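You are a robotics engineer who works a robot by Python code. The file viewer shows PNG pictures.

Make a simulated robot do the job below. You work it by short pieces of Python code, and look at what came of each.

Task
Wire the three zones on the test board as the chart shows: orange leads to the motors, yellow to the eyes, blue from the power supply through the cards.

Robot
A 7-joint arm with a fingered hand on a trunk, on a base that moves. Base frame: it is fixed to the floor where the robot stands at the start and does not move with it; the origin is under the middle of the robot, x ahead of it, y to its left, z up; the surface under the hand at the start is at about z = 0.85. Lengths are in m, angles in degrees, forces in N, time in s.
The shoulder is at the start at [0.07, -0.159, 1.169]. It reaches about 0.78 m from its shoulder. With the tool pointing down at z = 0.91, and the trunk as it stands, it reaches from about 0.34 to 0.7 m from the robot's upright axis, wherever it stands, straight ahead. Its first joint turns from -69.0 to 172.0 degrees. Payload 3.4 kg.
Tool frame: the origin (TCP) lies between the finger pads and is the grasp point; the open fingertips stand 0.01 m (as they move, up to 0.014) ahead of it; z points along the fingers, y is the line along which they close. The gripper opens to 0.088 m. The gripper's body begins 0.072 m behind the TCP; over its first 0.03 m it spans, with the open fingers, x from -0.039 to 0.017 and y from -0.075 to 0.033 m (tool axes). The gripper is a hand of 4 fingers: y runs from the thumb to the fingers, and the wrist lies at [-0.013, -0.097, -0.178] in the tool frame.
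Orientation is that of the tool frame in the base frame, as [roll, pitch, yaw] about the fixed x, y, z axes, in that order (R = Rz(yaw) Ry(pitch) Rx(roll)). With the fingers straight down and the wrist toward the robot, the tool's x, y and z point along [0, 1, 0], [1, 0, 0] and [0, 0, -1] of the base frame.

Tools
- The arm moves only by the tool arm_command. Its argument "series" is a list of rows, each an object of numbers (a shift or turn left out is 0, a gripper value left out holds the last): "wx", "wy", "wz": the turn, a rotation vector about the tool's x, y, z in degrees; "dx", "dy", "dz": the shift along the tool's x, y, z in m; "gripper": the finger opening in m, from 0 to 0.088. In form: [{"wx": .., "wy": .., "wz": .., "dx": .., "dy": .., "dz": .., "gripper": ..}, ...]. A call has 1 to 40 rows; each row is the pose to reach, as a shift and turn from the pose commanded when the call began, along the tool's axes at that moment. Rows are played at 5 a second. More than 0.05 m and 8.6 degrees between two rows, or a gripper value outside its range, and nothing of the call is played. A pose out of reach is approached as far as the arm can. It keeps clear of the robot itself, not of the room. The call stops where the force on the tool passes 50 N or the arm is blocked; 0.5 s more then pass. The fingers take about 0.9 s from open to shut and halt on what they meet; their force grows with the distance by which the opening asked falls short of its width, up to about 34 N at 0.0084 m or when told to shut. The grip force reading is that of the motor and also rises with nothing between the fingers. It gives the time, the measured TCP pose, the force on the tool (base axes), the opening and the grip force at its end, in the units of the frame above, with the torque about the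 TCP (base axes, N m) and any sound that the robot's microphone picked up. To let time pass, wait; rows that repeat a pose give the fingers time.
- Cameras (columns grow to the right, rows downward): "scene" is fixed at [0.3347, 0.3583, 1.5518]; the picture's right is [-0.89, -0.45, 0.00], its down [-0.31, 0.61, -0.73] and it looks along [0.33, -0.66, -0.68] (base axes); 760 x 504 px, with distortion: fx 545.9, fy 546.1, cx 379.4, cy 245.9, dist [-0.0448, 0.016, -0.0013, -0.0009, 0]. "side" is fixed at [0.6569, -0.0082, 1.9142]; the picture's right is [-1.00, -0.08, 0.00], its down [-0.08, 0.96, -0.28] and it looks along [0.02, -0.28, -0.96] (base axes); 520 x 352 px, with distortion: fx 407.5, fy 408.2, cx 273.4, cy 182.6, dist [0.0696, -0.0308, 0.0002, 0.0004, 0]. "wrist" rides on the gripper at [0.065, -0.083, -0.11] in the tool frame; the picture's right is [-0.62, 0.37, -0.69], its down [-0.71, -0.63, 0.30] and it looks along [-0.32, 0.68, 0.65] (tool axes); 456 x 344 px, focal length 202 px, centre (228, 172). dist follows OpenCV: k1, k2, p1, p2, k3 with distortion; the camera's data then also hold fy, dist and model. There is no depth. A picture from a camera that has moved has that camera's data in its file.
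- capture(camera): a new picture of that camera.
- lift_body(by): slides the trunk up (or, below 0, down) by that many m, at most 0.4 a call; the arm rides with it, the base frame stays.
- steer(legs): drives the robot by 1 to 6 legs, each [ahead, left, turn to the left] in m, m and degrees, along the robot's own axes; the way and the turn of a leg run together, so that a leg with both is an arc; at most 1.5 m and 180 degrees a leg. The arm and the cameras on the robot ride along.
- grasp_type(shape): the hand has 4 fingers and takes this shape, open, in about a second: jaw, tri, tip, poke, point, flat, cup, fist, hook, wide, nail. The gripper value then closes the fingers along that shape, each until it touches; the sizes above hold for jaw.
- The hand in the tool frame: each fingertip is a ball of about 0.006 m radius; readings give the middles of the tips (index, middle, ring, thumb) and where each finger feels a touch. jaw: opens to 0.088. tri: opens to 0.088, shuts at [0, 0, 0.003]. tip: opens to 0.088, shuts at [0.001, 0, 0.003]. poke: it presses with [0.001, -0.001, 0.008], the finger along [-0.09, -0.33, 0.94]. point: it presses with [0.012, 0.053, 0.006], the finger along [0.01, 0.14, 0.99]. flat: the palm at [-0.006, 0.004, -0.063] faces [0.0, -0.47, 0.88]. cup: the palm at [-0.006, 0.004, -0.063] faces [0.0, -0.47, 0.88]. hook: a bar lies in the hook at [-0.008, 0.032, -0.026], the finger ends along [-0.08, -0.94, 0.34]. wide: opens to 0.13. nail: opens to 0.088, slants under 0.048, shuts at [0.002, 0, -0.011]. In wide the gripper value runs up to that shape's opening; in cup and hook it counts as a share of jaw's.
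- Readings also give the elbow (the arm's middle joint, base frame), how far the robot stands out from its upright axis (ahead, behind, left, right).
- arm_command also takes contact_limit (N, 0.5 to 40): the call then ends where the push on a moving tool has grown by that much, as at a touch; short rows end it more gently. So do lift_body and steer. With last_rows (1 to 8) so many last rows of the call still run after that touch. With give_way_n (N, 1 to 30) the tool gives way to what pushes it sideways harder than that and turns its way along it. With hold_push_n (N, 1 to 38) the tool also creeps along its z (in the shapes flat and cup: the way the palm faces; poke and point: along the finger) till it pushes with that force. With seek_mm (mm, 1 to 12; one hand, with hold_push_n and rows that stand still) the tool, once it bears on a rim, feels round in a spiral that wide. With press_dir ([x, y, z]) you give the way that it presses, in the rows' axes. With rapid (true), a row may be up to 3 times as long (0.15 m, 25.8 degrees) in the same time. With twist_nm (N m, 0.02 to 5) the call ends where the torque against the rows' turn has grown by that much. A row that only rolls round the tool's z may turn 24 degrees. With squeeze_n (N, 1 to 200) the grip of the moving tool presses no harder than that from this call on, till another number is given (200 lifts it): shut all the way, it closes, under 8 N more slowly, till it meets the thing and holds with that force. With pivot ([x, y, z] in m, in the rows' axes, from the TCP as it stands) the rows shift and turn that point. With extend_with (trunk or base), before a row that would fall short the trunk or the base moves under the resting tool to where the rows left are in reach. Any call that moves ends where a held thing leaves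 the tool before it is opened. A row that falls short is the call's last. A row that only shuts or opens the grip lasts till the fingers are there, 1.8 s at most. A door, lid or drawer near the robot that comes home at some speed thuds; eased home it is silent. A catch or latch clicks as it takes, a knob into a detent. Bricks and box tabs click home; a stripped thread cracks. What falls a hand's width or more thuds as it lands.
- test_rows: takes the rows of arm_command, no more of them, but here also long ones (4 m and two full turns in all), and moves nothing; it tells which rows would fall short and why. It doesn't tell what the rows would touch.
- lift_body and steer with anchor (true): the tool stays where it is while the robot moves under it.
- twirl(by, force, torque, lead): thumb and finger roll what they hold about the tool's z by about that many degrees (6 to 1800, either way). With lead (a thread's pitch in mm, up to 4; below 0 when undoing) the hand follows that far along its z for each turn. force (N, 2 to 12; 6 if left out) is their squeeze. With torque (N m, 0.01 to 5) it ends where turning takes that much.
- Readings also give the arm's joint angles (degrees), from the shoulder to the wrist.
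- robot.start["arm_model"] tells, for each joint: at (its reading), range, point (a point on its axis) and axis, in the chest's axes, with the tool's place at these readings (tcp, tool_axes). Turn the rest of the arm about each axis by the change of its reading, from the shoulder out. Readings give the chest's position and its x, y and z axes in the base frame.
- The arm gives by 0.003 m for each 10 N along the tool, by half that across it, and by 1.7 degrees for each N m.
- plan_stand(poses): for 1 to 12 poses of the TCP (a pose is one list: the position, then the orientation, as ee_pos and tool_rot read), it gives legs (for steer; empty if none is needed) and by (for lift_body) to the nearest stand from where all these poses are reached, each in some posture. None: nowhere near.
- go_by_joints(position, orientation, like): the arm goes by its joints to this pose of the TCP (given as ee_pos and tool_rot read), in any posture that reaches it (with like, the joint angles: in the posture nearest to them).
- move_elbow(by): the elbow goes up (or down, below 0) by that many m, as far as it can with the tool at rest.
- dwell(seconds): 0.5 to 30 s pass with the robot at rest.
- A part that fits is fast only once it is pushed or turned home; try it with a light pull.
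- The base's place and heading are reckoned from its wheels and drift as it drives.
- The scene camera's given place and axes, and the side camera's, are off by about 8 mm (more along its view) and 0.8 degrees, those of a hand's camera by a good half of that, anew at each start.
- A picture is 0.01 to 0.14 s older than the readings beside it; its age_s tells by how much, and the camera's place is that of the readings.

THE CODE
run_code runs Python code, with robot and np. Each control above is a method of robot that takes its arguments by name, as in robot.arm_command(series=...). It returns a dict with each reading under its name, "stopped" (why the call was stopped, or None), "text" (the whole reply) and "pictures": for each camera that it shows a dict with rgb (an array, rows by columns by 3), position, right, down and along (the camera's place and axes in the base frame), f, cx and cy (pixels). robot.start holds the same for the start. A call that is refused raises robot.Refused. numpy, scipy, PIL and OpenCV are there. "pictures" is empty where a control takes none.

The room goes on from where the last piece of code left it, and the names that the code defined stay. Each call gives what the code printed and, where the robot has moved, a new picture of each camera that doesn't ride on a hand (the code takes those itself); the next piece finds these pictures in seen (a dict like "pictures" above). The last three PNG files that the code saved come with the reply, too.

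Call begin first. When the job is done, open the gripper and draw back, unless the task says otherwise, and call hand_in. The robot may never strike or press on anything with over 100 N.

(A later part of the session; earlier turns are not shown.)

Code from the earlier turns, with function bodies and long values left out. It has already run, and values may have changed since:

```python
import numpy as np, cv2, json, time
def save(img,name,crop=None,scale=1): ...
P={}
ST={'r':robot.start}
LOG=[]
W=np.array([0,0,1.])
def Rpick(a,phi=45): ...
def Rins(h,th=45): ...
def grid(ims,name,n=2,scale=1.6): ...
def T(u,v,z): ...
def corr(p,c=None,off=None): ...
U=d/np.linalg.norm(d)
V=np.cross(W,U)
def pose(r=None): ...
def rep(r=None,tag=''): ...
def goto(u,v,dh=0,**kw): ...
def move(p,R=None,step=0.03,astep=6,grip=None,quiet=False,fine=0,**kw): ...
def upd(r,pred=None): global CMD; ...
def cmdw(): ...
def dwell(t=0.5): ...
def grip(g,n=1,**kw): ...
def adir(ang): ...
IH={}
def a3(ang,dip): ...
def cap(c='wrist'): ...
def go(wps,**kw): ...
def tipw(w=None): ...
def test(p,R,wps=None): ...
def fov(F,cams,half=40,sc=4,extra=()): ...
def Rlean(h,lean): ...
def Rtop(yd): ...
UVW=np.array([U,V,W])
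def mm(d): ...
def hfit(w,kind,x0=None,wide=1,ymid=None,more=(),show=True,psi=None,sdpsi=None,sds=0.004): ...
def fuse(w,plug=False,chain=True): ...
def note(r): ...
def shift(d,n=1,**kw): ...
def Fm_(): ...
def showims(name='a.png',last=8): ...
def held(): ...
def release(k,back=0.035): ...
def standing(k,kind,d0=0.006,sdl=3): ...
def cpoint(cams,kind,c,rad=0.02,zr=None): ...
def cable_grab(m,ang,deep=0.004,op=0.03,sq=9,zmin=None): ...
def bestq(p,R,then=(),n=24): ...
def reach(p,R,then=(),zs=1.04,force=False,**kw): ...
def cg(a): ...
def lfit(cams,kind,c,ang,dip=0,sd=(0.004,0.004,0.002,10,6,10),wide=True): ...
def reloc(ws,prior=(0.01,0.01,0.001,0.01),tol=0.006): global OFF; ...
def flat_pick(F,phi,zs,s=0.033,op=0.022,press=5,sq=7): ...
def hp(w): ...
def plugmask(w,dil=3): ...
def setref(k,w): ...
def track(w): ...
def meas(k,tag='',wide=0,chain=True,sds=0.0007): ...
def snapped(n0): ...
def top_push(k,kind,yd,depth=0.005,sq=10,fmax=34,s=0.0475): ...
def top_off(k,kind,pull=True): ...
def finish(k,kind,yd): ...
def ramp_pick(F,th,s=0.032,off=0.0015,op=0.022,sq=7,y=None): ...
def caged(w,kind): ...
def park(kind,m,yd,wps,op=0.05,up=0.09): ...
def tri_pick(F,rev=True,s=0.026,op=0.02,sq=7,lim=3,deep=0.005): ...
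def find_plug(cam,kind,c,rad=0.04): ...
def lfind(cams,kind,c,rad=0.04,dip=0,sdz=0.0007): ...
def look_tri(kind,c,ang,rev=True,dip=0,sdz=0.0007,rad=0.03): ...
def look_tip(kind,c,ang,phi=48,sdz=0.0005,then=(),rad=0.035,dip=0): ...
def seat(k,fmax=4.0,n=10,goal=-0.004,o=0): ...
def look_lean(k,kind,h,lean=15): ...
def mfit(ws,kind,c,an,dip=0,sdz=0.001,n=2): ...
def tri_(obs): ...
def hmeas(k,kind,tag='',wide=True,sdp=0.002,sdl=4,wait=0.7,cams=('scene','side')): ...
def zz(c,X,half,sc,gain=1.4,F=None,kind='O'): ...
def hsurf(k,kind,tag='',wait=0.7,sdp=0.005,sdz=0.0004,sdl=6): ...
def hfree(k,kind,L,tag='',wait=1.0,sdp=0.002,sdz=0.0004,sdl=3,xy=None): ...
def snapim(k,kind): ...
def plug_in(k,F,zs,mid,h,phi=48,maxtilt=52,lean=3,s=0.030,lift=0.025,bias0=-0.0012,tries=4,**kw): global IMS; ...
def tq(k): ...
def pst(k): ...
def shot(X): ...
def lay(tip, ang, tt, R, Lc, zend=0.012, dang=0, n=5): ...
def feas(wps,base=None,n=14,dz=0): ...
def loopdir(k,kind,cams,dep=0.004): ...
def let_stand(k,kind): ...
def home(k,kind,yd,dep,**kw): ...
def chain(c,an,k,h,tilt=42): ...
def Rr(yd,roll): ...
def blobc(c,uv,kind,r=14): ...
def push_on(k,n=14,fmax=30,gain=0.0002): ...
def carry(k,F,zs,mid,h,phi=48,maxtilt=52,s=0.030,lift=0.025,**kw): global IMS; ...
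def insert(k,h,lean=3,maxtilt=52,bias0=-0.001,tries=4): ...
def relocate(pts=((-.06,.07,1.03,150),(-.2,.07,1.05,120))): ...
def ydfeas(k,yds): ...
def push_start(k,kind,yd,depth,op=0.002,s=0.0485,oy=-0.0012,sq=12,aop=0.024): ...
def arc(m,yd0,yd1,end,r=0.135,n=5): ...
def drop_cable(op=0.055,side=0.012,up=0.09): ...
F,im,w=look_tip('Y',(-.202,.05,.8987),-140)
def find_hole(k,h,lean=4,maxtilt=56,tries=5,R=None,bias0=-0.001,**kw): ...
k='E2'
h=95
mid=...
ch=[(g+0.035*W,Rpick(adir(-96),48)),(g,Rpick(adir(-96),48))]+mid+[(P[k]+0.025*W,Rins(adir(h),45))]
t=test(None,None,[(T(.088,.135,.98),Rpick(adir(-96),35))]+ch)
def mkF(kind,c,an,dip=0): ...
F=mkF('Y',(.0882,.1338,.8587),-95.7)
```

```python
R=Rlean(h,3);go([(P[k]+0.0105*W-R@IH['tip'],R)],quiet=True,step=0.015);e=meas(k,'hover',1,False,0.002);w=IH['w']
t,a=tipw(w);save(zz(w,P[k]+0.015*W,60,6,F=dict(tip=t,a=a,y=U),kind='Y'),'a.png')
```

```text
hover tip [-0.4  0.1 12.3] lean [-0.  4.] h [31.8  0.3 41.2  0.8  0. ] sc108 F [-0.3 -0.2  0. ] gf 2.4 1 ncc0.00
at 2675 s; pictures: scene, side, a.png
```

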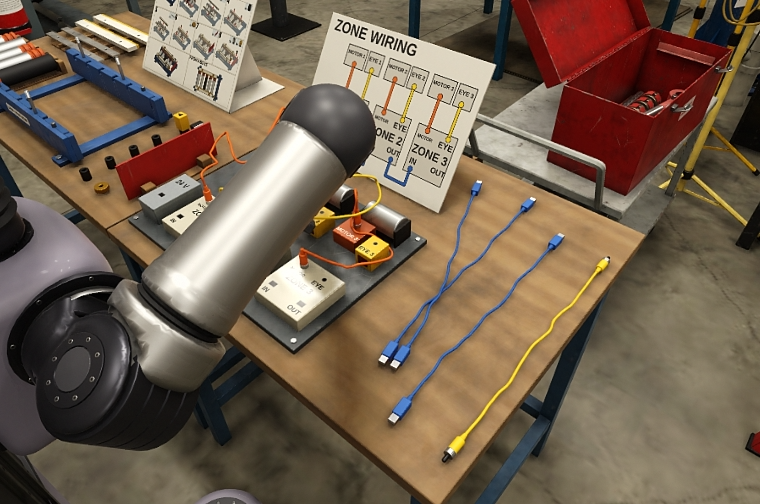

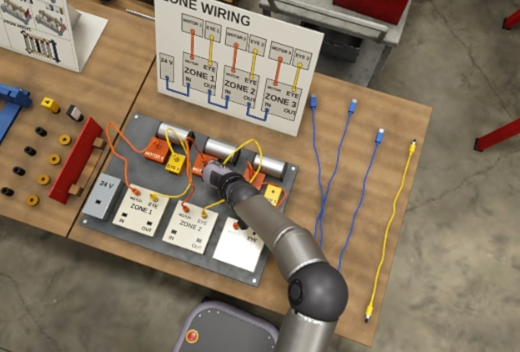

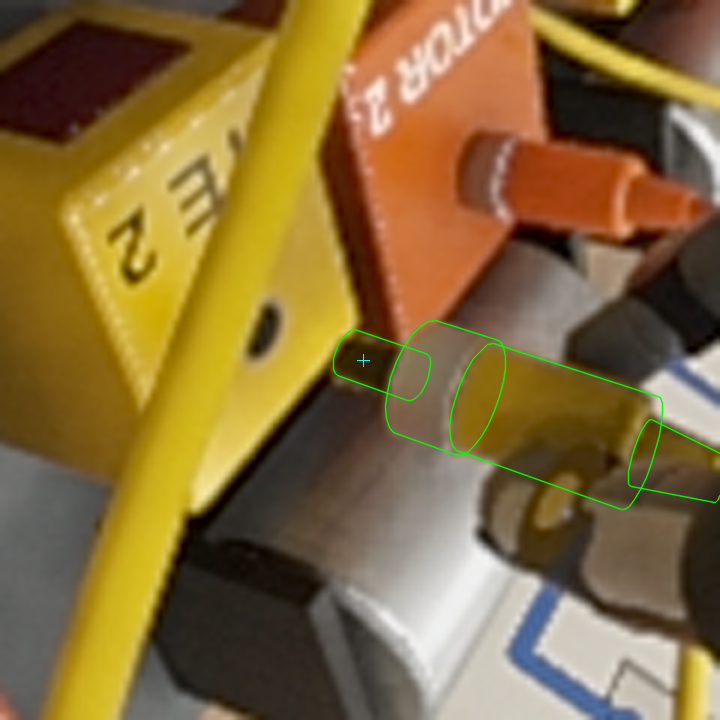

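```python
ims=[]
for hh in (112,128,78):
    R=Rlean(hh,1);wp=[(P[k]+0.0125*W-R@IH['tip'],R)];t=test(None,None,wp)
    if not t.startswith('every'): print(hh,t[:80]);continue
    go(wp,quiet=True,step=0.015,astep=5);e=meas(k,'h%d'%hh,1,False,0.002);w=IH['w'];t,a=tipw(w);ims.append(zz(w,P[k]+0.015*W,60,4,F=dict(tip=t,a=a,y=U),kind='Y'));hl=hh
grid(ims,'a.png',len(ims),1)
```

```text
h112  tip [-0.3  0.4 13.9] lean [-2.  2.] h [31.9  1.  42.2 -0.3  0. ] sc120 F [0.2 0.1 0.1] gf 3.4 1 ncc0.00
 h128  tip [-2.2  2.2 14.8] lean [ 2. -1.] h [31.6  1.3 39.4  0.7  0. ] sc137 F [0.2 0.2 0.1] gf 3.2 1 ncc0.00
 h78   tip [-0.5  3.9 14.1] lean [ 1. -1.] h [32.5  0.3 37.8  1.6  0. ] sc108 F [-0.5  0.1  0.3] gf 2.9 0 ncc0.00
at 2683 s; pictures: scene, side, a.png
```

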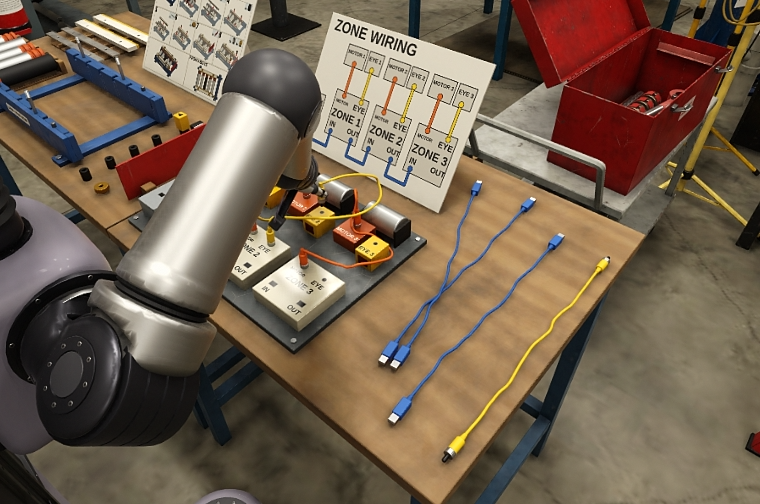

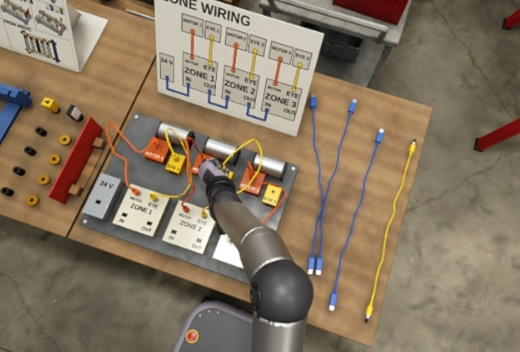

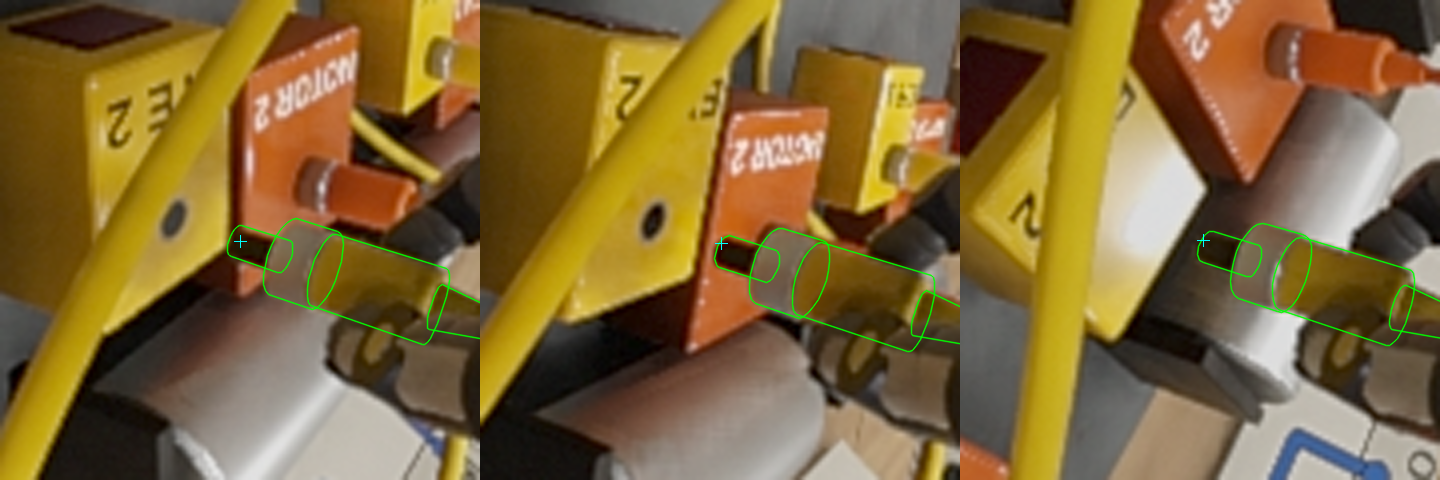

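```python
h=130;R=Rlean(h,1);go([(P[k]+0.0125*W-R@IH['tip'],R)],quiet=True,step=0.015,astep=6);e=meas(k,'h',1,False,0.002)
ok=insert(k,h,lean=2,maxtilt=48)
```

```text
h     tip [ 1.   0.5 15.1] lean [-5.  2.] h [31.8  0.7 41.7 -0.6  0. ] sc121 F [-0.   0.1 -0.1] gf 2.9 2 ncc0.00
 hover tip [-0.9 -1.2 12. ] lean [-1.  3.] h [32.1  1.4 42.6  0.5  0. ] sc130 F [-0.2 -0.2 -0.3] gf 3.4 2 ncc0.00
 over  tip [0.4 0.2 4.3] lean [-1.  2.] h [32.1  1.4 41.5  0.5  0. ] sc123 F [-0.2 -0.3 -0.3] gf 3.6 2 ncc0.63
 poke  tip [ 1.3  0.  -1.2] lean [-1.  3.] h [31.2  1.2 42.9  0.4  0. ] sc67 F [-0.1  0.4  0.5] gf 3.2 1 ncc0.27
 more  tip [ 0.8 -0.  -1.3] lean [-1.  3.] h [30.7  1.3 42.5  0.5  0. ] sc70 F [-0.1  0.1  1.3] gf 3.2 1 ncc0.20
 more  tip [ 0.1  0.2 -1.2] lean [-0.  2.] h [29.7  1.3 41.4  0.5  0. ] sc69 F [-0.3 -0.1  2.8] gf 7.0 1 ncc0.21
 seat  tip [-1.5  0.9 -1.4] lean [ 4. -2.] h [29.3  1.5 35.7  1.2  0. ] sc76 F [-0.4 -0.2  4.5] gf 6.7 1 ncc0.24
 seat  tip [-1.7  1.  -1.9] lean [ 3. -0.] h [29.2  1.3 37.7  1.3  0. ] sc75 F [-0.3  0.1  5.2] gf 6.8 1 ncc0.24
 seat  tip [-2.6  1.5 -2. ] lean [ 4. -2.] h [29.3  1.1 35.2  1.5  0. ] sc70 F [0.3 0.3 4.4] gf 7.0 1 ncc0.29
 seat  tip [-2.7  2.2 -2.4] lean [ 6. -4.] h [29.7  1.1 32.5  1.5  0. ] sc79 F [-0.3  0.4  4. ] gf 6.6 1 ncc0.34
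 seat  tip [-1.8  1.4 -2.1] lean [ 5. -2.] h [28.3  1.  34.8  1.6  0. ] sc77 F [ 0. -0.  6.] gf 7.0 1 ncc0.43
   bias -1.8
 lift  tip [ 3.6 -3.7  9.4] lean [-5.  7.] h [25.4  1.2 48.4  0.3  0. ] sc58 F [-0.2 -0.5  0.1] gf 2.7 1 ncc0.39
 over  tip [0.4 1.5 3.8] lean [-0.  2.] h [25.4  1.9 41.   0.5  0. ] sc17 F [-0.4 -0.   1.6] gf 5.4 1 ncc0.32
 over  tip [0.3 0.4 2.8] lean [-0.  2.] h [26.7  1.5 40.9  0.4  0. ] sc36 F [-0.   0.2  1.9] gf 7.1 1 ncc0.29
 over  tip [ 1.4 -0.   2.2] lean [-1.  2.] h [27.9  1.1 41.4  0.2  0. ] sc51 F [-0.4 -0.2  0.2] gf 2.9 1 ncc0.24
 poke  tip [0.7 0.5 1.3] lean [-1.  3.] h [28.5  0.4 41.9  0.5  0. ] sc60 F [ 0.2 -0.2  1.2] gf 3.0 1 ncc0.21
 more  tip [0.5 0.4 1. ] lean [-1.  3.] h [28.4  0.1 42.7  0.6  0. ] sc53 F [-0.2 -0.2  1.6] gf 3.0 1 ncc0.19
   bias -1.5
 lift  tip [0.6 0.3 2.7] lean [-1.  3.] h [31.5  0.4 42.8  0.9  0. ] sc100 F [0.  0.1 0.2] gf 3.1 1 ncc0.45
 over  tip [ 0.8 -0.9  3.5] lean [-0.  3.] h [31.5  0.4 41.6  1.2  0. ] sc107 F [-0.1 -0.1 -0.3] gf 3.0 1 ncc0.49
 poke  tip [ 0.3  1.5 -3. ] lean [1. 1.] h [32.1 -0.6 39.5  1.   0. ] sc52 F [-0.2 -0.4  0.1] gf 2.7 1 ncc0.25
 seat  tip [-0.1  0.4 -3.7] lean [1. 1.] h [32.3 -1.2 39.5  1.1 -0. ] sc72 F [-0.5 -0.1  1. ] gf 3.5 1 ncc0.34
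 seat  tip [ 0.3 -0.5 -4.2] lean [-1.  2.] h [32.1 -1.4 41.9  0.4 -0. ] sc76 F [-0.1  0.1  2.8] gf 6.6 1 ncc0.38
found True
 t 2714.5 uvz [-0.159   0.2237  0.929 ] Fuvw [-0.8  0.7  3.4] w 0.0064 gf 6.6 q [  99   12   58   73  -11  -35 -135]   {'mean force': [0.06, -0.12, 2.8], 'touch': [[0.001, 0.0063, 0.003], None, None, [0.0002, -0.0092, 0.0032]]}
at 2715 s; pictures: scene, side, b.png
```

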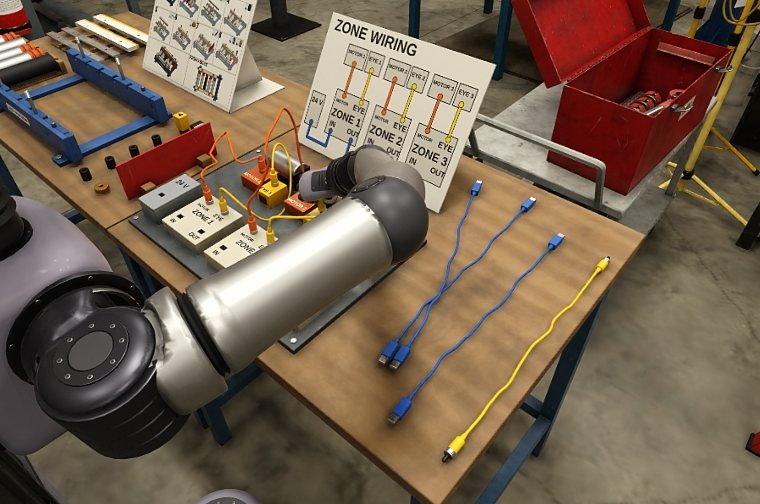

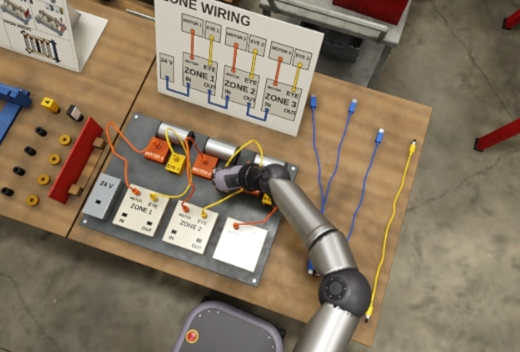

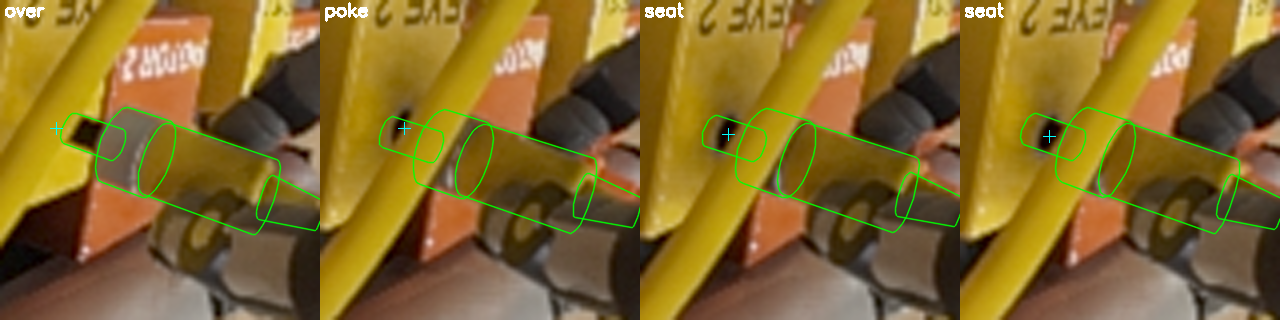

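```python
for i in range(3):
    if Fm_()[2]<5.2:
        shift(-0.0013*W+UVW.T@(Fm_()*[1,1,0])*0.0004);e=meas(k,'seat',1,sds=0.001);print('   tcp',mm(pose()[0]-P[k]),held())
showims('b.png',3)
```

```text
seat  tip [-1.4  0.2 -3.5] lean [ 2. -0.] h [30.5 -1.7 38.   1.1 -0. ] sc73 F [-0.3 -0.   4.7] gf 6.7 1 ncc0.00
   tcp [ 3.6 -2.9 29.2] True
 seat  tip [-2.4  0.8 -5.1] lean [ 4. -3.] h [31.  -1.3 34.4  0.8 -0. ] sc77 F [ 0.  -0.1  5. ] gf 7.1 1 ncc0.00
   tcp [ 1.8 -4.4 27.4] True
 seat  tip [-2.4  0.4 -6. ] lean [ 3. -1.] h [31.2 -1.4 36.8  0.7 -0. ] sc65 F [-0.3  0.1  5.7] gf 6.4 1 ncc0.00
   tcp [ 2.2 -1.6 28.2] True
at 2718 s; pictures: scene, side, b.png
```

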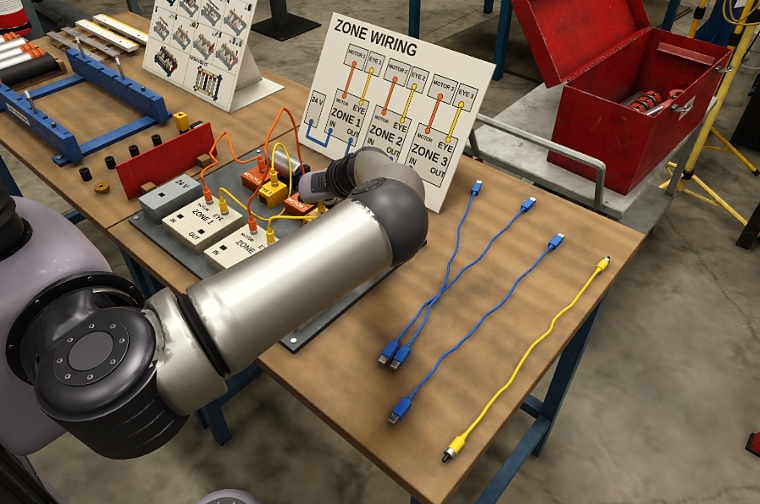

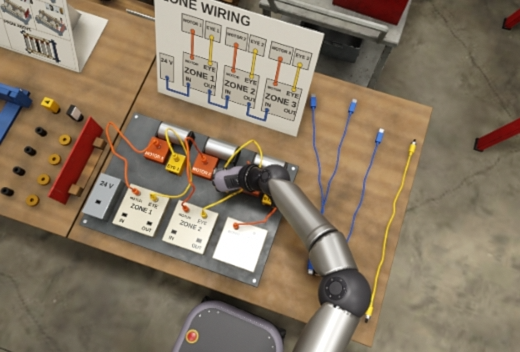

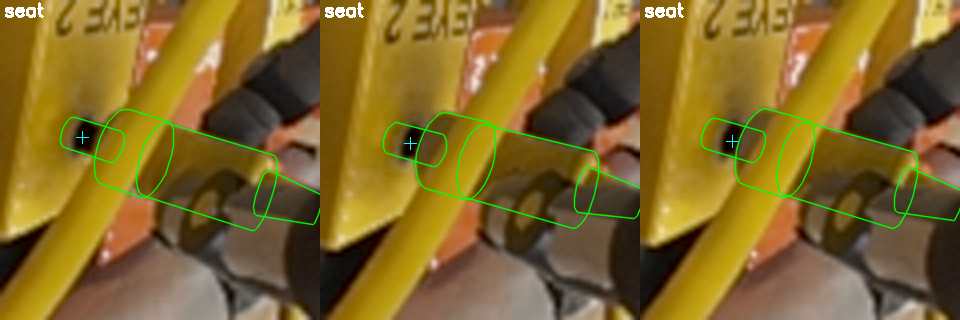

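```python
def let_stand(k,kind,yd=90,d0=0.004):
    release(k);F,w=standing(k,kind,d0);dep=-(F['tip']-P[k])[2]
    p,R=cmdw();move(p+0.05*W,R,quiet=True);w2=fuse(cap(),chain=False)
    R=Rtop(yd);reach(P[k]+0.125*W,R,[(P[k]+0.03*W,R)],zs=1.12);upd(robot.grasp_type(shape='tri'));grip(0.024,2);dwell(0.5)
    w3=fuse(cap(),chain=False);s=cap('scene');az,L=loopdir(k,kind,[w,w2,w3],dep);print('az %.0f L %.0f'%(az,L*1e3))
    grid([zz(w,P[k]+0.03*W,60,4,F=F,kind=kind),zz(w3,P[k]+0.04*W,60,4),zz(s,P[k]+0.04*W,40,6)],'a.png',3,1.05);return dep,az,L
dep,az,L=let_stand(k,'Y',145,0.005)
```

```text
E2 tip [ 0.1  0.2 -4.5] top leans (u,v) [2.7 1.5] sc 108 sg [0.3 0.2 0.7 1.8 0.9 0.1]
cable [[0, 0, 45], [5, -3, 48], [9, -7, 42], [15, -9, 42], [19, -11, 46]]
az -30 L 22
at 2730 s; pictures: scene, side, a.png
```

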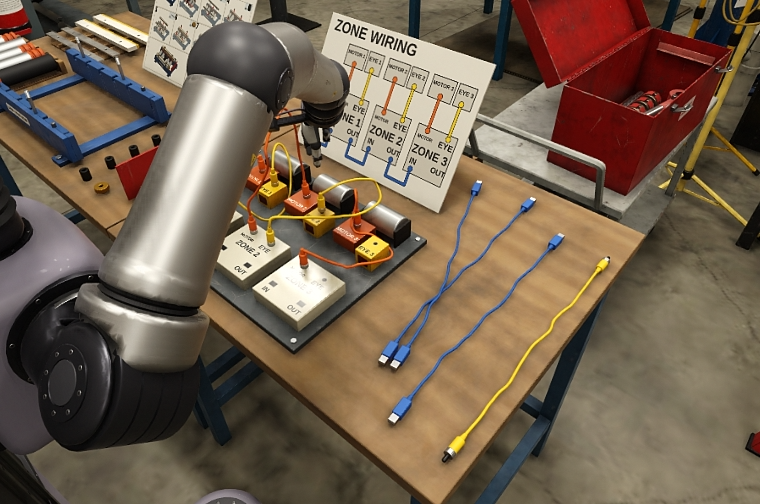

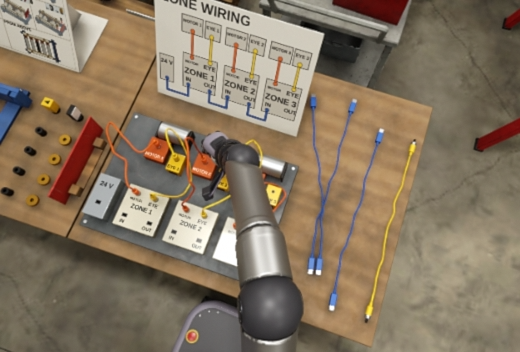

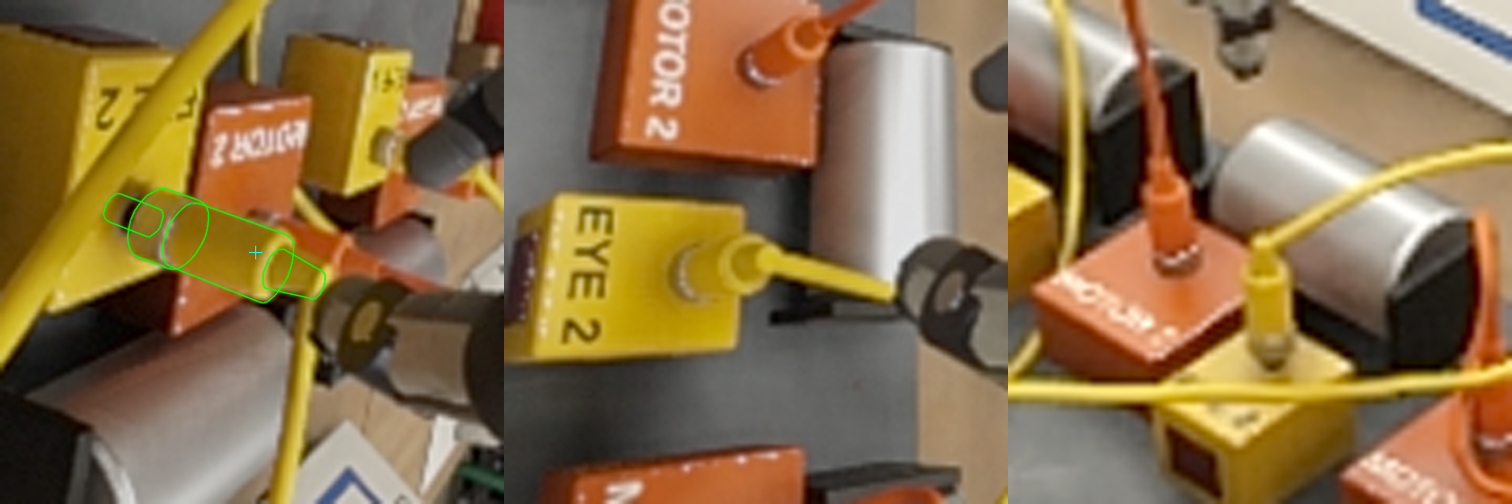

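```python
print(loopdir(k,'Y',[LOG[-3] and corr(LOG[-2]),cap('scene'),fuse(cap(),chain=False)],dep))
o=ydfeas(k,(165,175,185));print(o)
yd=[y for y,m_ in o if m_>3]
if yd: ok=home(k,'Y',min(yd,key=lambda y:abs(y-182)),dep)
```

```text
cable [[0, 0, 45], [3, 7, 46], [5, 15, 46], [7, 23, 48], [9, 29, 48], [7, 33, 44], [5, 31, 38], [3, 23, 38]]
(np.float64(82.56859202882745), np.float64(0.023194827009486482))
[(165, 33), (175, -9), (185, -9)]
  at plug [0.3 0.2 0.4] plug [ 0.  -0.1  0. ] sc 99 0 None None [ 0.  -0.1  0.3]
  z 47.3 [ 2.2 -0.5] [-0.1  0.3  1.3] M [-32. -30.   1.] 1.7 tips y [3.1, 5.6, -4.1, -7.1] [[2, 2, 4], [-4, 3, 6], None, [-1, -2, 3]]
  z 46.6 [1.5 0.3] [ 0.4 -0.   3.3] M [-27.  12.  31.] 0.5 tips y [4.3, 4.9, -5.0, -8.1] [[2, 1, 4], [-3, 2, 7], None, [0, -4, 3]]
  z 44.8 [1.2 0.4] [-0.3  0.5  5. ] M [ 10. -11. -20.] 0.1 tips y [4.3, 4.9, -5.0, -8.1] [[3, 2, 4], [-4, 2, 8], None, [0, -4, 3]]
  z 42.6 [1.6 0.8] [-0.1  0.3  8.4] M [ 23. -13.  30.] 0.4 tips y [4.3, 3.8, -5.0, -9.6] [[4, 2, 6], [-5, 2, 8], None, [0, -4, 4]]
  z 42.0 [ 2.1 -0.4] [-0.4  1.2  9.6] M [ 38. -18.  -9.] 0.4 tips y [4.3, 3.8, -5.0, -9.6] [[4, 3, 7], [-4, 1, 7], None, [0, -5, 3]]
  z 41.1 [ 1.8 -0.1] [ 0.1  1.1 12.1] M [-45.  -9.   4.] 0.9 tips y [4.3, 2.6, -5.0, -9.6] [[5, 2, 7], [-6, 2, 8], None, [0, -6, 4]]
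   HEARD snap
  z 37.5 [0.7 1.6] [-0.6  0.5 10.1] M [ 19.  24. -20.] 0.7 tips y [4.3, 2.6, -5.0, -9.6] [[5, 1, 7], [-5, 1, 7], None, [-1, -6, 5]]
SNAP
  z 36.4 [ 0.7 -0.2] [-1.3  1.1 14.2] M [-15. -47.  41.] 0.6 tips y [4.3, 2.6, -5.0, -9.6] [[5, 3, 7], [-6, 0, 7], None, [-1, -6, 6]]
   pull [-0.4  0.9 -1.8]
E2 tip [ 0.2  0.2 -8. ] top leans (u,v) [1.1 1.1] sc 82 sg [0.3 0.3 0.8 0.6 0.8 0.1]
home True ['E1', 'E2', 'M1', 'M2', 'M3', 'Z1E', 'Z1M', 'Z2E', 'Z2M', 'Z3M']
at 2762 s; pictures: scene, side, a.png
```

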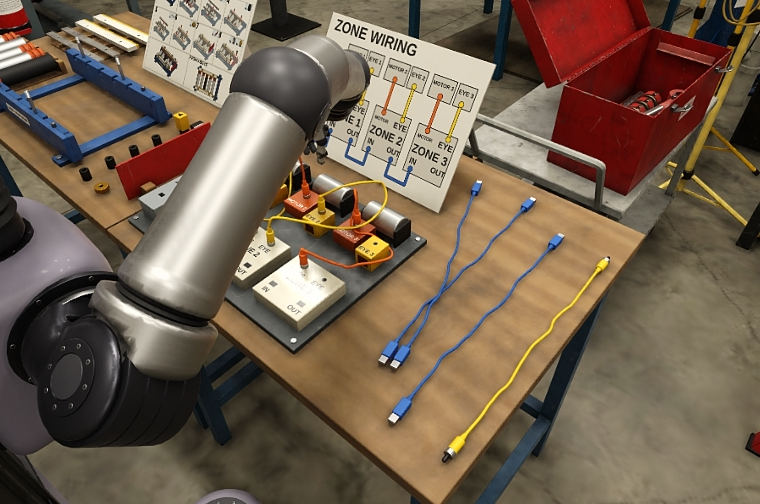

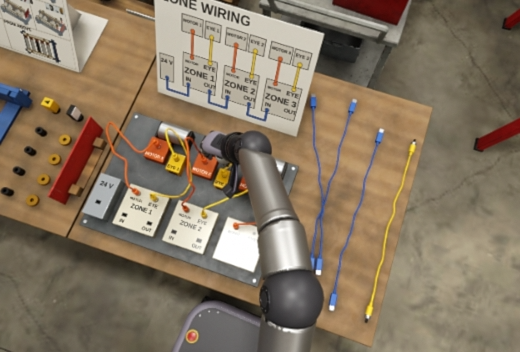

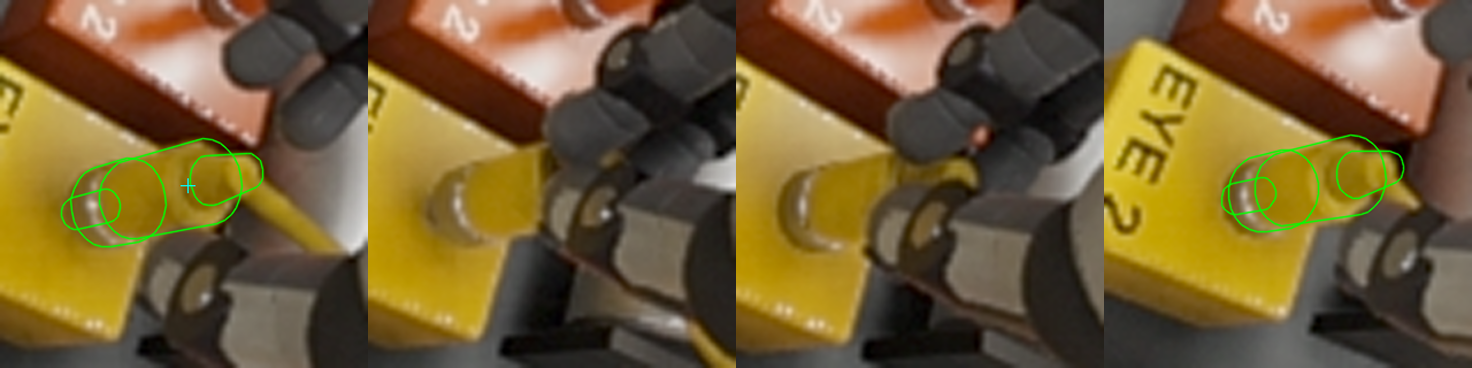

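```python
k='E3';h=108
mid=[(T(.275,.06,.97),Rpick(adir(-95),33)),(T(.19,.14,1.06),Rpick(adir(-95),5)),(T(.08,.21,1.05),Rins(adir(98),25)),(T(0,.225,1.0),Rins(adir(h),38))]
g=T(.292,.027,.8585);ch=[(g+0.035*W+0.03*V,Rpick(adir(-90),48)),(g,Rpick(adir(-90),48))]+mid+[(P[k]+0.025*W,Rins(adir(h),45))]
for base in (None,(.02,-.32),(.08,-.32)): print(base,feas(ch,base,20)[0])
go([(T(-.1,.18,1.1),Rtop(165)),(T(.1,.1,1.08),Rtop(170))],quiet=True)
reach(T(.28,.06,1.0),Rtop(180),ch,grip=0.022)
t=test(None,None,ch);print(t[:200])
if t.startswith('every'): F,im,w=look_tip('Y',(.292,.022,.8587),-90);save(im,'b.png',None,1.3)
```

```text
None 5.649092972632175
(0.02, -0.32) 17.068746461426286
(0.08, -0.32) 23.230887915268283
every row is in reach
found [302.67    0.291   0.017 270.   ]
Y centre [0.2925 0.0206 0.859 ] ang/dip [-91.    0.9] y [-1.    0.02  0.  ] sc 148 sg [0.4 0.5 0.5 0.9 1.4 0.1]
at 2771 s; pictures: scene, side, b.png
```

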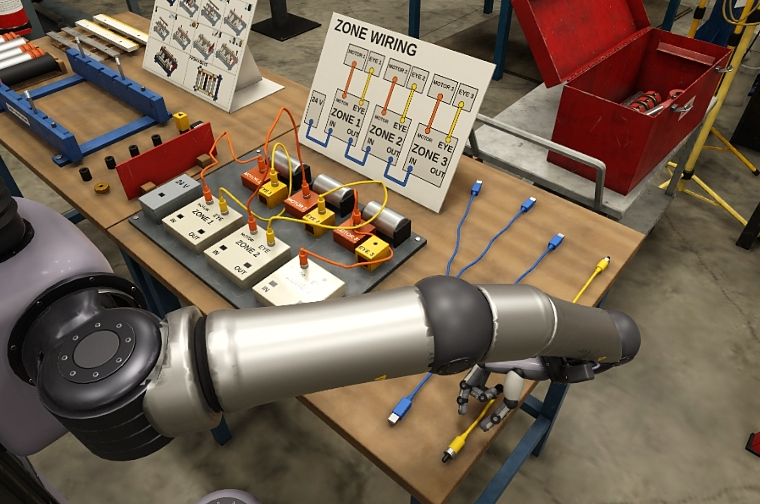

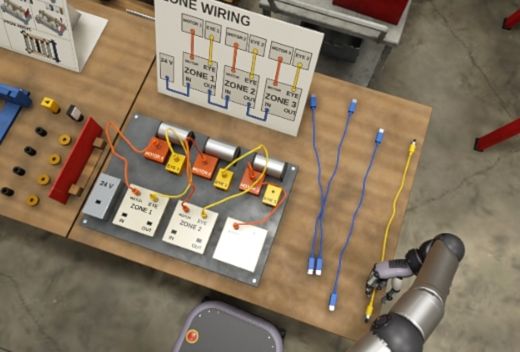

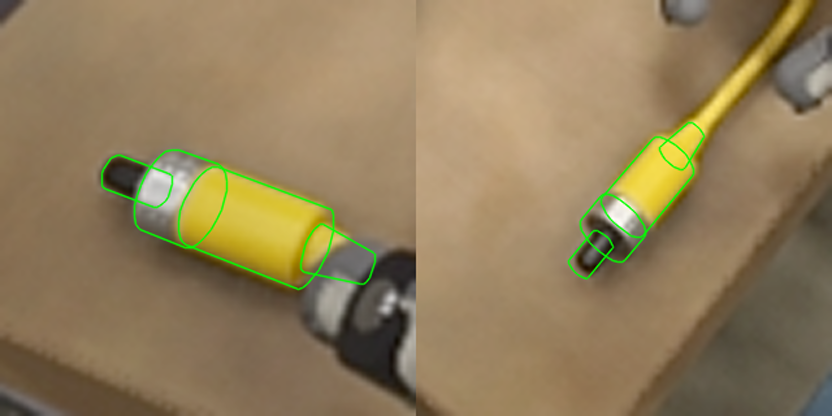

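```python
mid=[(T(.255,.045,.895),Rpick(adir(-92),46)),(T(.235,.09,.97),Rpick(adir(-95),30)),(T(.18,.145,1.05),Rpick(adir(-95),4)),(T(.08,.21,1.05),Rins(adir(98),25)),(T(0,.225,1.0),Rins(adir(h),38))]
ok=carry(k,F,.8515,mid,h,maxtilt=50)
```

```text
Y centre [0.2918 0.021  0.8591] ang/dip [-91.1   1.3] y [-1.    0.02  0.  ] sc 139 sg [0.4 0.4 0.5 1.  1.3 0.1]
tips above surface [7.6 7.6] touch [True, False, False, True] [0.0, -0.1, 2.5] lateral 0.3
hand [30.4  1.6 39.4  0.2  0.1  0. ] sc 145
  w 0.0079 gf 5.9
hand [30.2  1.4 38.  -1.5 -0.1  0. ] sc 132
hand [31.1  1.7 58.8  2.3  0.2  0. ] sc 168
at 2785 s; pictures: scene, side, a.png
```

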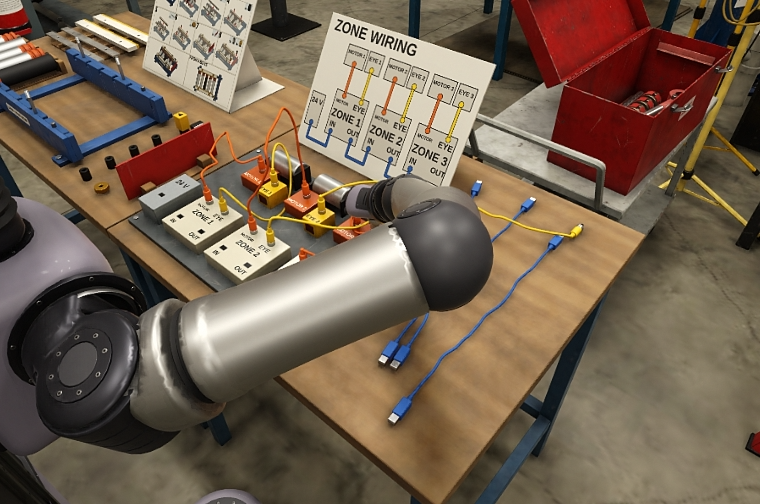

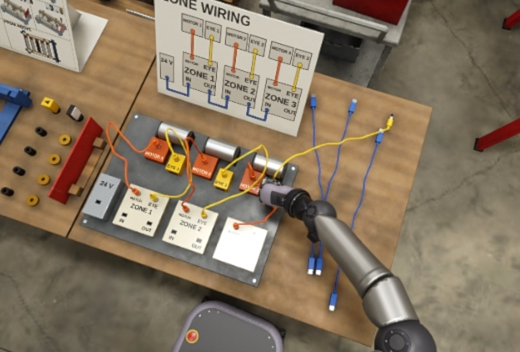

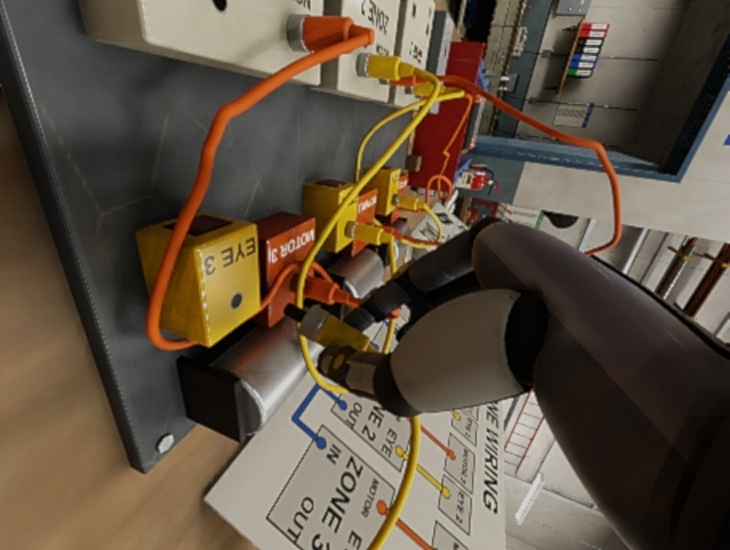

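```python
ok=insert(k,h,lean=3,maxtilt=51)
```

```text
hover tip [3.4 0.2 9.7] lean [-7. 13.] h [32.2  1.4 66.2 -0.3  0. ] sc140 F [ 0.  -0.2 -0.6] gf 3.0 1 ncc0.00
 over  tip [-0.7 -1.8  4.8] lean [-7. 13.] h [32.   1.4 66.1 -0.1  0. ] sc135 F [ 0.2 -0.2 -0.2] gf 2.9 1 ncc0.89
 over  tip [ 0.9 -3.   5. ] lean [-8. 16.] h [32.2  1.4 68.7 -0.1  0. ] sc167 F [ 0.1 -0.2 -0.2] gf 2.5 1 ncc0.90
 over  tip [ 1.  -2.9  4.7] lean [-8. 17.] h [32.3  1.3 70.3 -0.1  0. ] sc162 F [0.1 0.2 0. ] gf 3.4 1 ncc0.90
 poke  tip [ 1.2 -2.2  1.7] lean [-8. 17.] h [31.6  1.4 69.9 -0.2  0. ] sc161 F [-0.3 -0.   0.7] gf 3.3 1 ncc0.87
 more  tip [ 0.6 -1.7  1.4] lean [-8. 16.] h [31.6  0.6 69.6 -0.2  0. ] sc165 F [ 0.  -0.2  1.2] gf 3.0 1 ncc0.87
 more  tip [ 0.9 -2.2  1.6] lean [-8. 16.] h [30.6  1.5 69.7 -0.2  0. ] sc154 F [-0.4  0.4  3.8] gf 7.4 1 ncc0.85
   bias -1.2
 lift  tip [ 2.8 -5.4  6.9] lean [-9. 22.] h [32.5  1.7 75.9  0.1  0. ] sc154 F [0.1 0.5 0.1] gf 3.3 1 ncc0.91
 over  tip [ 0.4 -2.2  4.9] lean [-10.  23.] h [32.6  1.6 77.5  0.   0. ] sc155 F [ 0.3 -0.2  0.2] gf 3.0 1 ncc0.90
 over  tip [1.9 0.6 3.8] lean [-9. 21.] h [32.1  2.1 74.3 -0.1  0. ] sc166 F [-0.3  0.1 -0.3] gf 2.6 1 ncc0.86
 over  tip [ 1.2 -1.1  3.5] lean [-9. 21.] h [31.9  2.6 74.   0.   0. ] sc168 F [-0.   0.3  0.1] gf 3.0 1 ncc0.88
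 poke  tip [ 0.5 -0.7  2.1] lean [-9. 20.] h [30.7  2.5 74.1 -0.1  0. ] sc159 F [0.2 0.6 1.1] gf 2.9 1 ncc0.88
 more  tip [ 0.4 -0.4  2.1] lean [-9. 21.] h [30.2  2.  74.5 -0.1  0. ] sc163 F [-0.4  0.9  2.6] gf 6.7 1 ncc0.86
   bias -1.8
 lift  tip [ 1.3 -6.8  9.2] lean [-12.  31.] h [32.8  1.3 86.8 -0.2  0. ] sc144 F [-0.4 -0.1 -0.5] gf 3.5 1 ncc0.92
 over  tip [1.4 1.4 3.2] lean [-12.  30.] h [32.   1.  84.8 -0.2  0. ] sc154 F [-0.1  0.2 -0. ] gf 3.1 1 ncc0.89
 over  tip [1.6 0.  4.5] lean [-12.  30.] h [31.9  0.8 85.4 -0.2  0. ] sc158 F [-0.   0.3 -0.1] gf 3.1 1 ncc0.89
 over  tip [ 1.5 -1.2  3.9] lean [-12.  30.] h [31.8  1.1 85.2 -0.   0. ] sc160 F [ 0.  -0.  -0.4] gf 3.3 1 ncc0.86
 poke  tip [ 1.8 -3.1  3. ] lean [-13.  32.] h [31.7  0.9 88.7 -0.3  0. ] sc133 F [0.  0.3 0.8] gf 2.7 1 ncc0.87
 more  tip [ 2.3 -3.6  2.2] lean [-13.  33.] h [31.4  1.6 89.2 -0.2  0. ] sc131 F [0.5 0.5 0.4] gf 3.0 1 ncc0.86
 more  tip [ 1.4 -3.3  1.9] lean [-13.  33.] h [31.   1.7 89.  -0.3  0. ] sc127 F [0.2 0.2 0.7] gf 3.0 1 ncc0.86
 more  tip [ 1.3 -4.3  2. ] lean [-13.  35.] h [31.1  1.8 91.9 -0.2  0. ] sc134 F [0.1 0.8 1.2] gf 3.2 1 ncc0.83
 more  tip [ 0.7 -3.8  1.8] lean [-14.  35.] h [30.4  1.6 91.6 -0.3  0. ] sc139 F [0.4 0.9 1.4] gf 4.6 1 ncc0.82
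   bias -0.3
 lift  tip [ 2.6 -7.3  8. ] lean [-15.  40.] h [ 32.7   1.2 100.   -0.1   0. ] sc116 F [ 0.1  0.  -0.1] gf 2.6 1 ncc0.89
 over  tip [ 0.4 -1.   3.5] lean [-15.  42.] h [ 32.8   0.8 102.2  -0.2   0. ] sc103 F [ 0.  -0.1  0.4] gf 3.3 1 ncc0.86
 poke  tip [ 0.8 -0.4 -3.1] lean [-16.  42.] h [ 31.8   1.1 102.7  -0.4   0. ] sc29 F [-0.4 -0.  -0. ] gf 2.8 1 ncc0.72
 seat  tip [ 2.9 -7.6  4.6] lean [-18.  51.] h [ 32.1   0.8 121.7  -0.    0. ] sc95 F [-0.2  0.4  1. ] gf 3.3 1 ncc0.69
   bias 0.6
 lift  tip [ 1.9 -6.   6.3] lean [-17.  49.] h [ 32.3   0.2 115.4   0.1   0. ] sc116 F [-0.1 -0.2 -0.1] gf 2.9 1 ncc0.79
found False
 t 2825.3 uvz [-0.0343  0.2456  0.9186] Fuvw [0.4 0.4 0.2] w 0.0081 gf 2.9 q [  99   37   56   96  -17   -8 -138]   {'mean force': [0.14, 0.2, -0.07], 'touch': [[0.0004, 0.0066, 0.0053], None, None, [0.0004, -0.0068, 0.0029]]}
at 2825 s; pictures: scene, side, b.png
```

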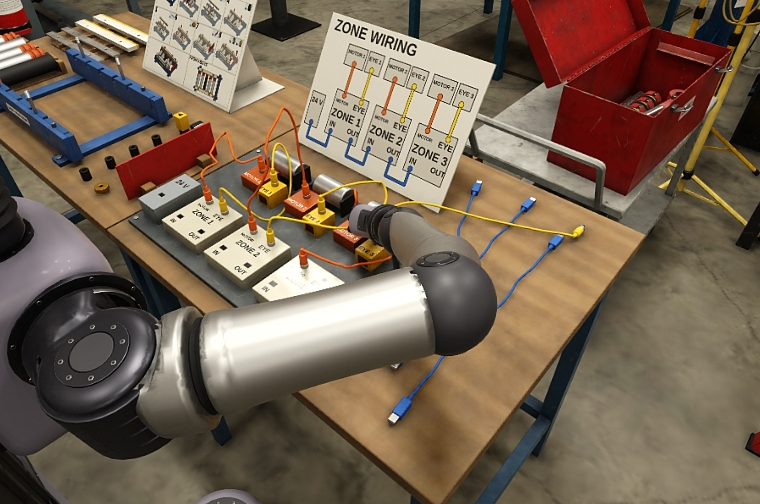

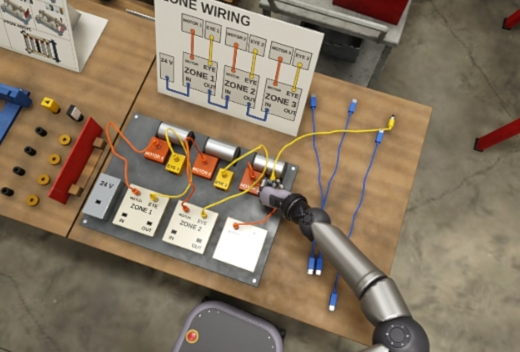

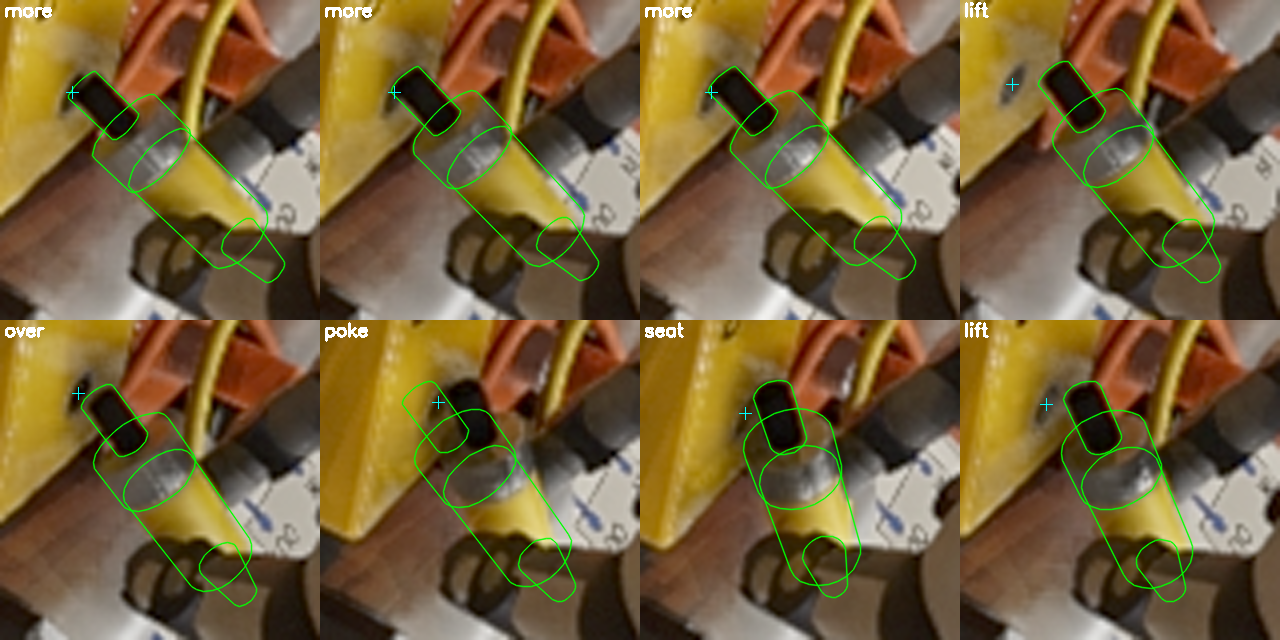

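```python
R=Rins(adir(88),27)
go([(T(-.02,.235,.96),Rins(adir(104),45)),(T(.05,.16,.96),Rins(adir(92),32)),(T(.06,.04,.90),R)],quiet=True,step=0.015,astep=5);dwell(0.5);hfit(cap(),'Y',wide=2);print(held())
th=IH['h'][2];R=Rins(adir(88),float(np.clip(th-92,0,50)))
go([(T(.06,.04,.875),R)],quiet=True,step=0.01);r=move(T(.06,.045,.857),R,step=0.004,contact_limit=2,quiet=True);rep(r)
note(grip(0.024,3));p,R=cmdw();move(p+0.05*W,R,quiet=True,step=0.012);dwell(0.5);w=fuse(cap(),chain=False);save(w['rgb'],'a.png',None,1.6)
F=lfind([w],'Y',(.06,.04,.8587),0.03)
```

```text
hand [ 30.8   0.3 112.4   0.2   0.2   0. ] sc 141
True
 t 2834.2 uvz [0.06   0.043  0.8628] Fuvw [-0.6 -0.4  0.4] w 0.0103 gf 3.6 q [ 126   46   17  133   -9    7 -118] STOP: stopped in row 5: the force on the tool changed by as much as was asked; the commanded pose now lies on the row's line, as far along as the tool got {'touch': [[0.0002, 0.0066, 0.0034], None, None, [0.0007, -0.0081, 0.003]], 'stopped in row 5': "the force on the tool changed by as much as was asked; the commanded pose now lies on the row's line, as far along as the tool got"}
found [353.364   0.058   0.043 264.   ]
Y centre [0.058  0.0396 0.8578] ang/dip [-94.8  -1.3] y [-1.    0.08  0.  ] sc 141 sg [0.4 0.4 0.6 0.9 1.2 0.1]
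at 2838 s; pictures: scene, side, a.png
```

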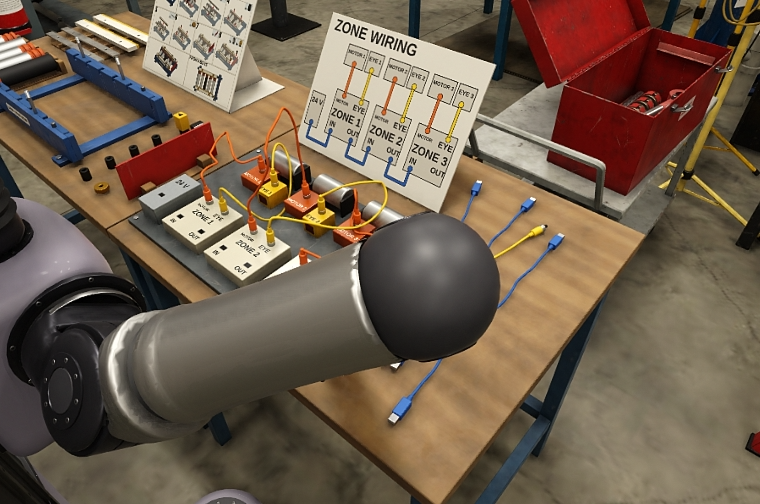

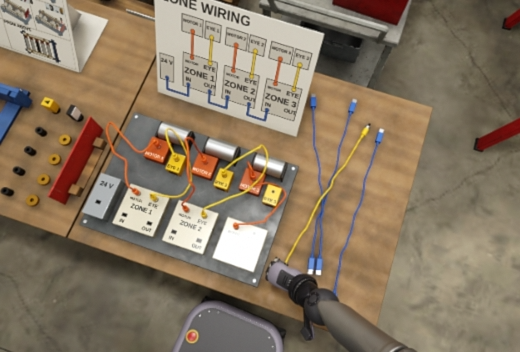

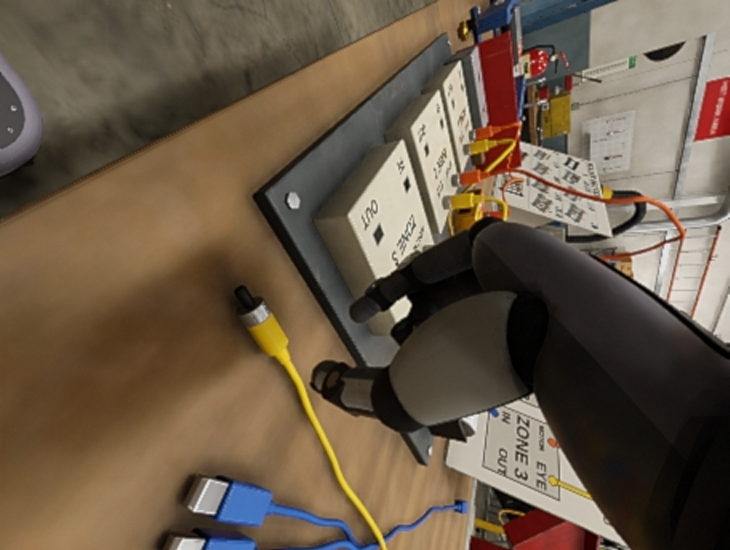

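```python
h=125
mid=[(T(.055,.08,.94),Rpick(adir(-92),33)),(T(.04,.16,.99),Rpick(adir(-80),3)),(T(0,.21,.99),Rins(adir(118),28))]
g=T(.058,.045,.8585);ch=[(g+0.035*W+0.03*V,Rpick(adir(-95),48)),(g,Rpick(adir(-95),48))]+mid+[(P[k]+0.025*W,Rins(adir(h),48))]
reach(T(.06,.06,.96),Rtop(178),ch,grip=0.022)
F,im,w=look_tip('Y',(.058,.04,.8587),-95);save(im,'b.png',None,1.0)
ok=carry(k,F,.8515,mid,h,maxtilt=50,sq=8)
```

```text
found [296.451   0.057   0.037 264.   ]
Y centre [0.058  0.0404 0.8589] ang/dip [-96.3   0.9] y [-0.99  0.11  0.  ] sc 149 sg [0.4 0.5 0.5 1.  1.5 0.1]
Y centre [0.0589 0.0404 0.859 ] ang/dip [-96.2   1.4] y [-0.99  0.11  0.  ] sc 132 sg [0.4 0.4 0.5 0.9 1.3 0.1]
tips above surface [6.1 6.7] touch [True, False, False, True] [0.0, -1.0, 4.6] lateral 0.7
hand [30.2  1.8 39.5  0.   0.2  0. ] sc 147
  w 0.0041 gf 8.1
hand [30.1  1.7 37.4 -1.1 -0.   0. ] sc 138
hand [31.   1.7 45.7 -0.7 -0.   0. ] sc 141
at 2856 s; pictures: scene, side, b.png, a.png
```

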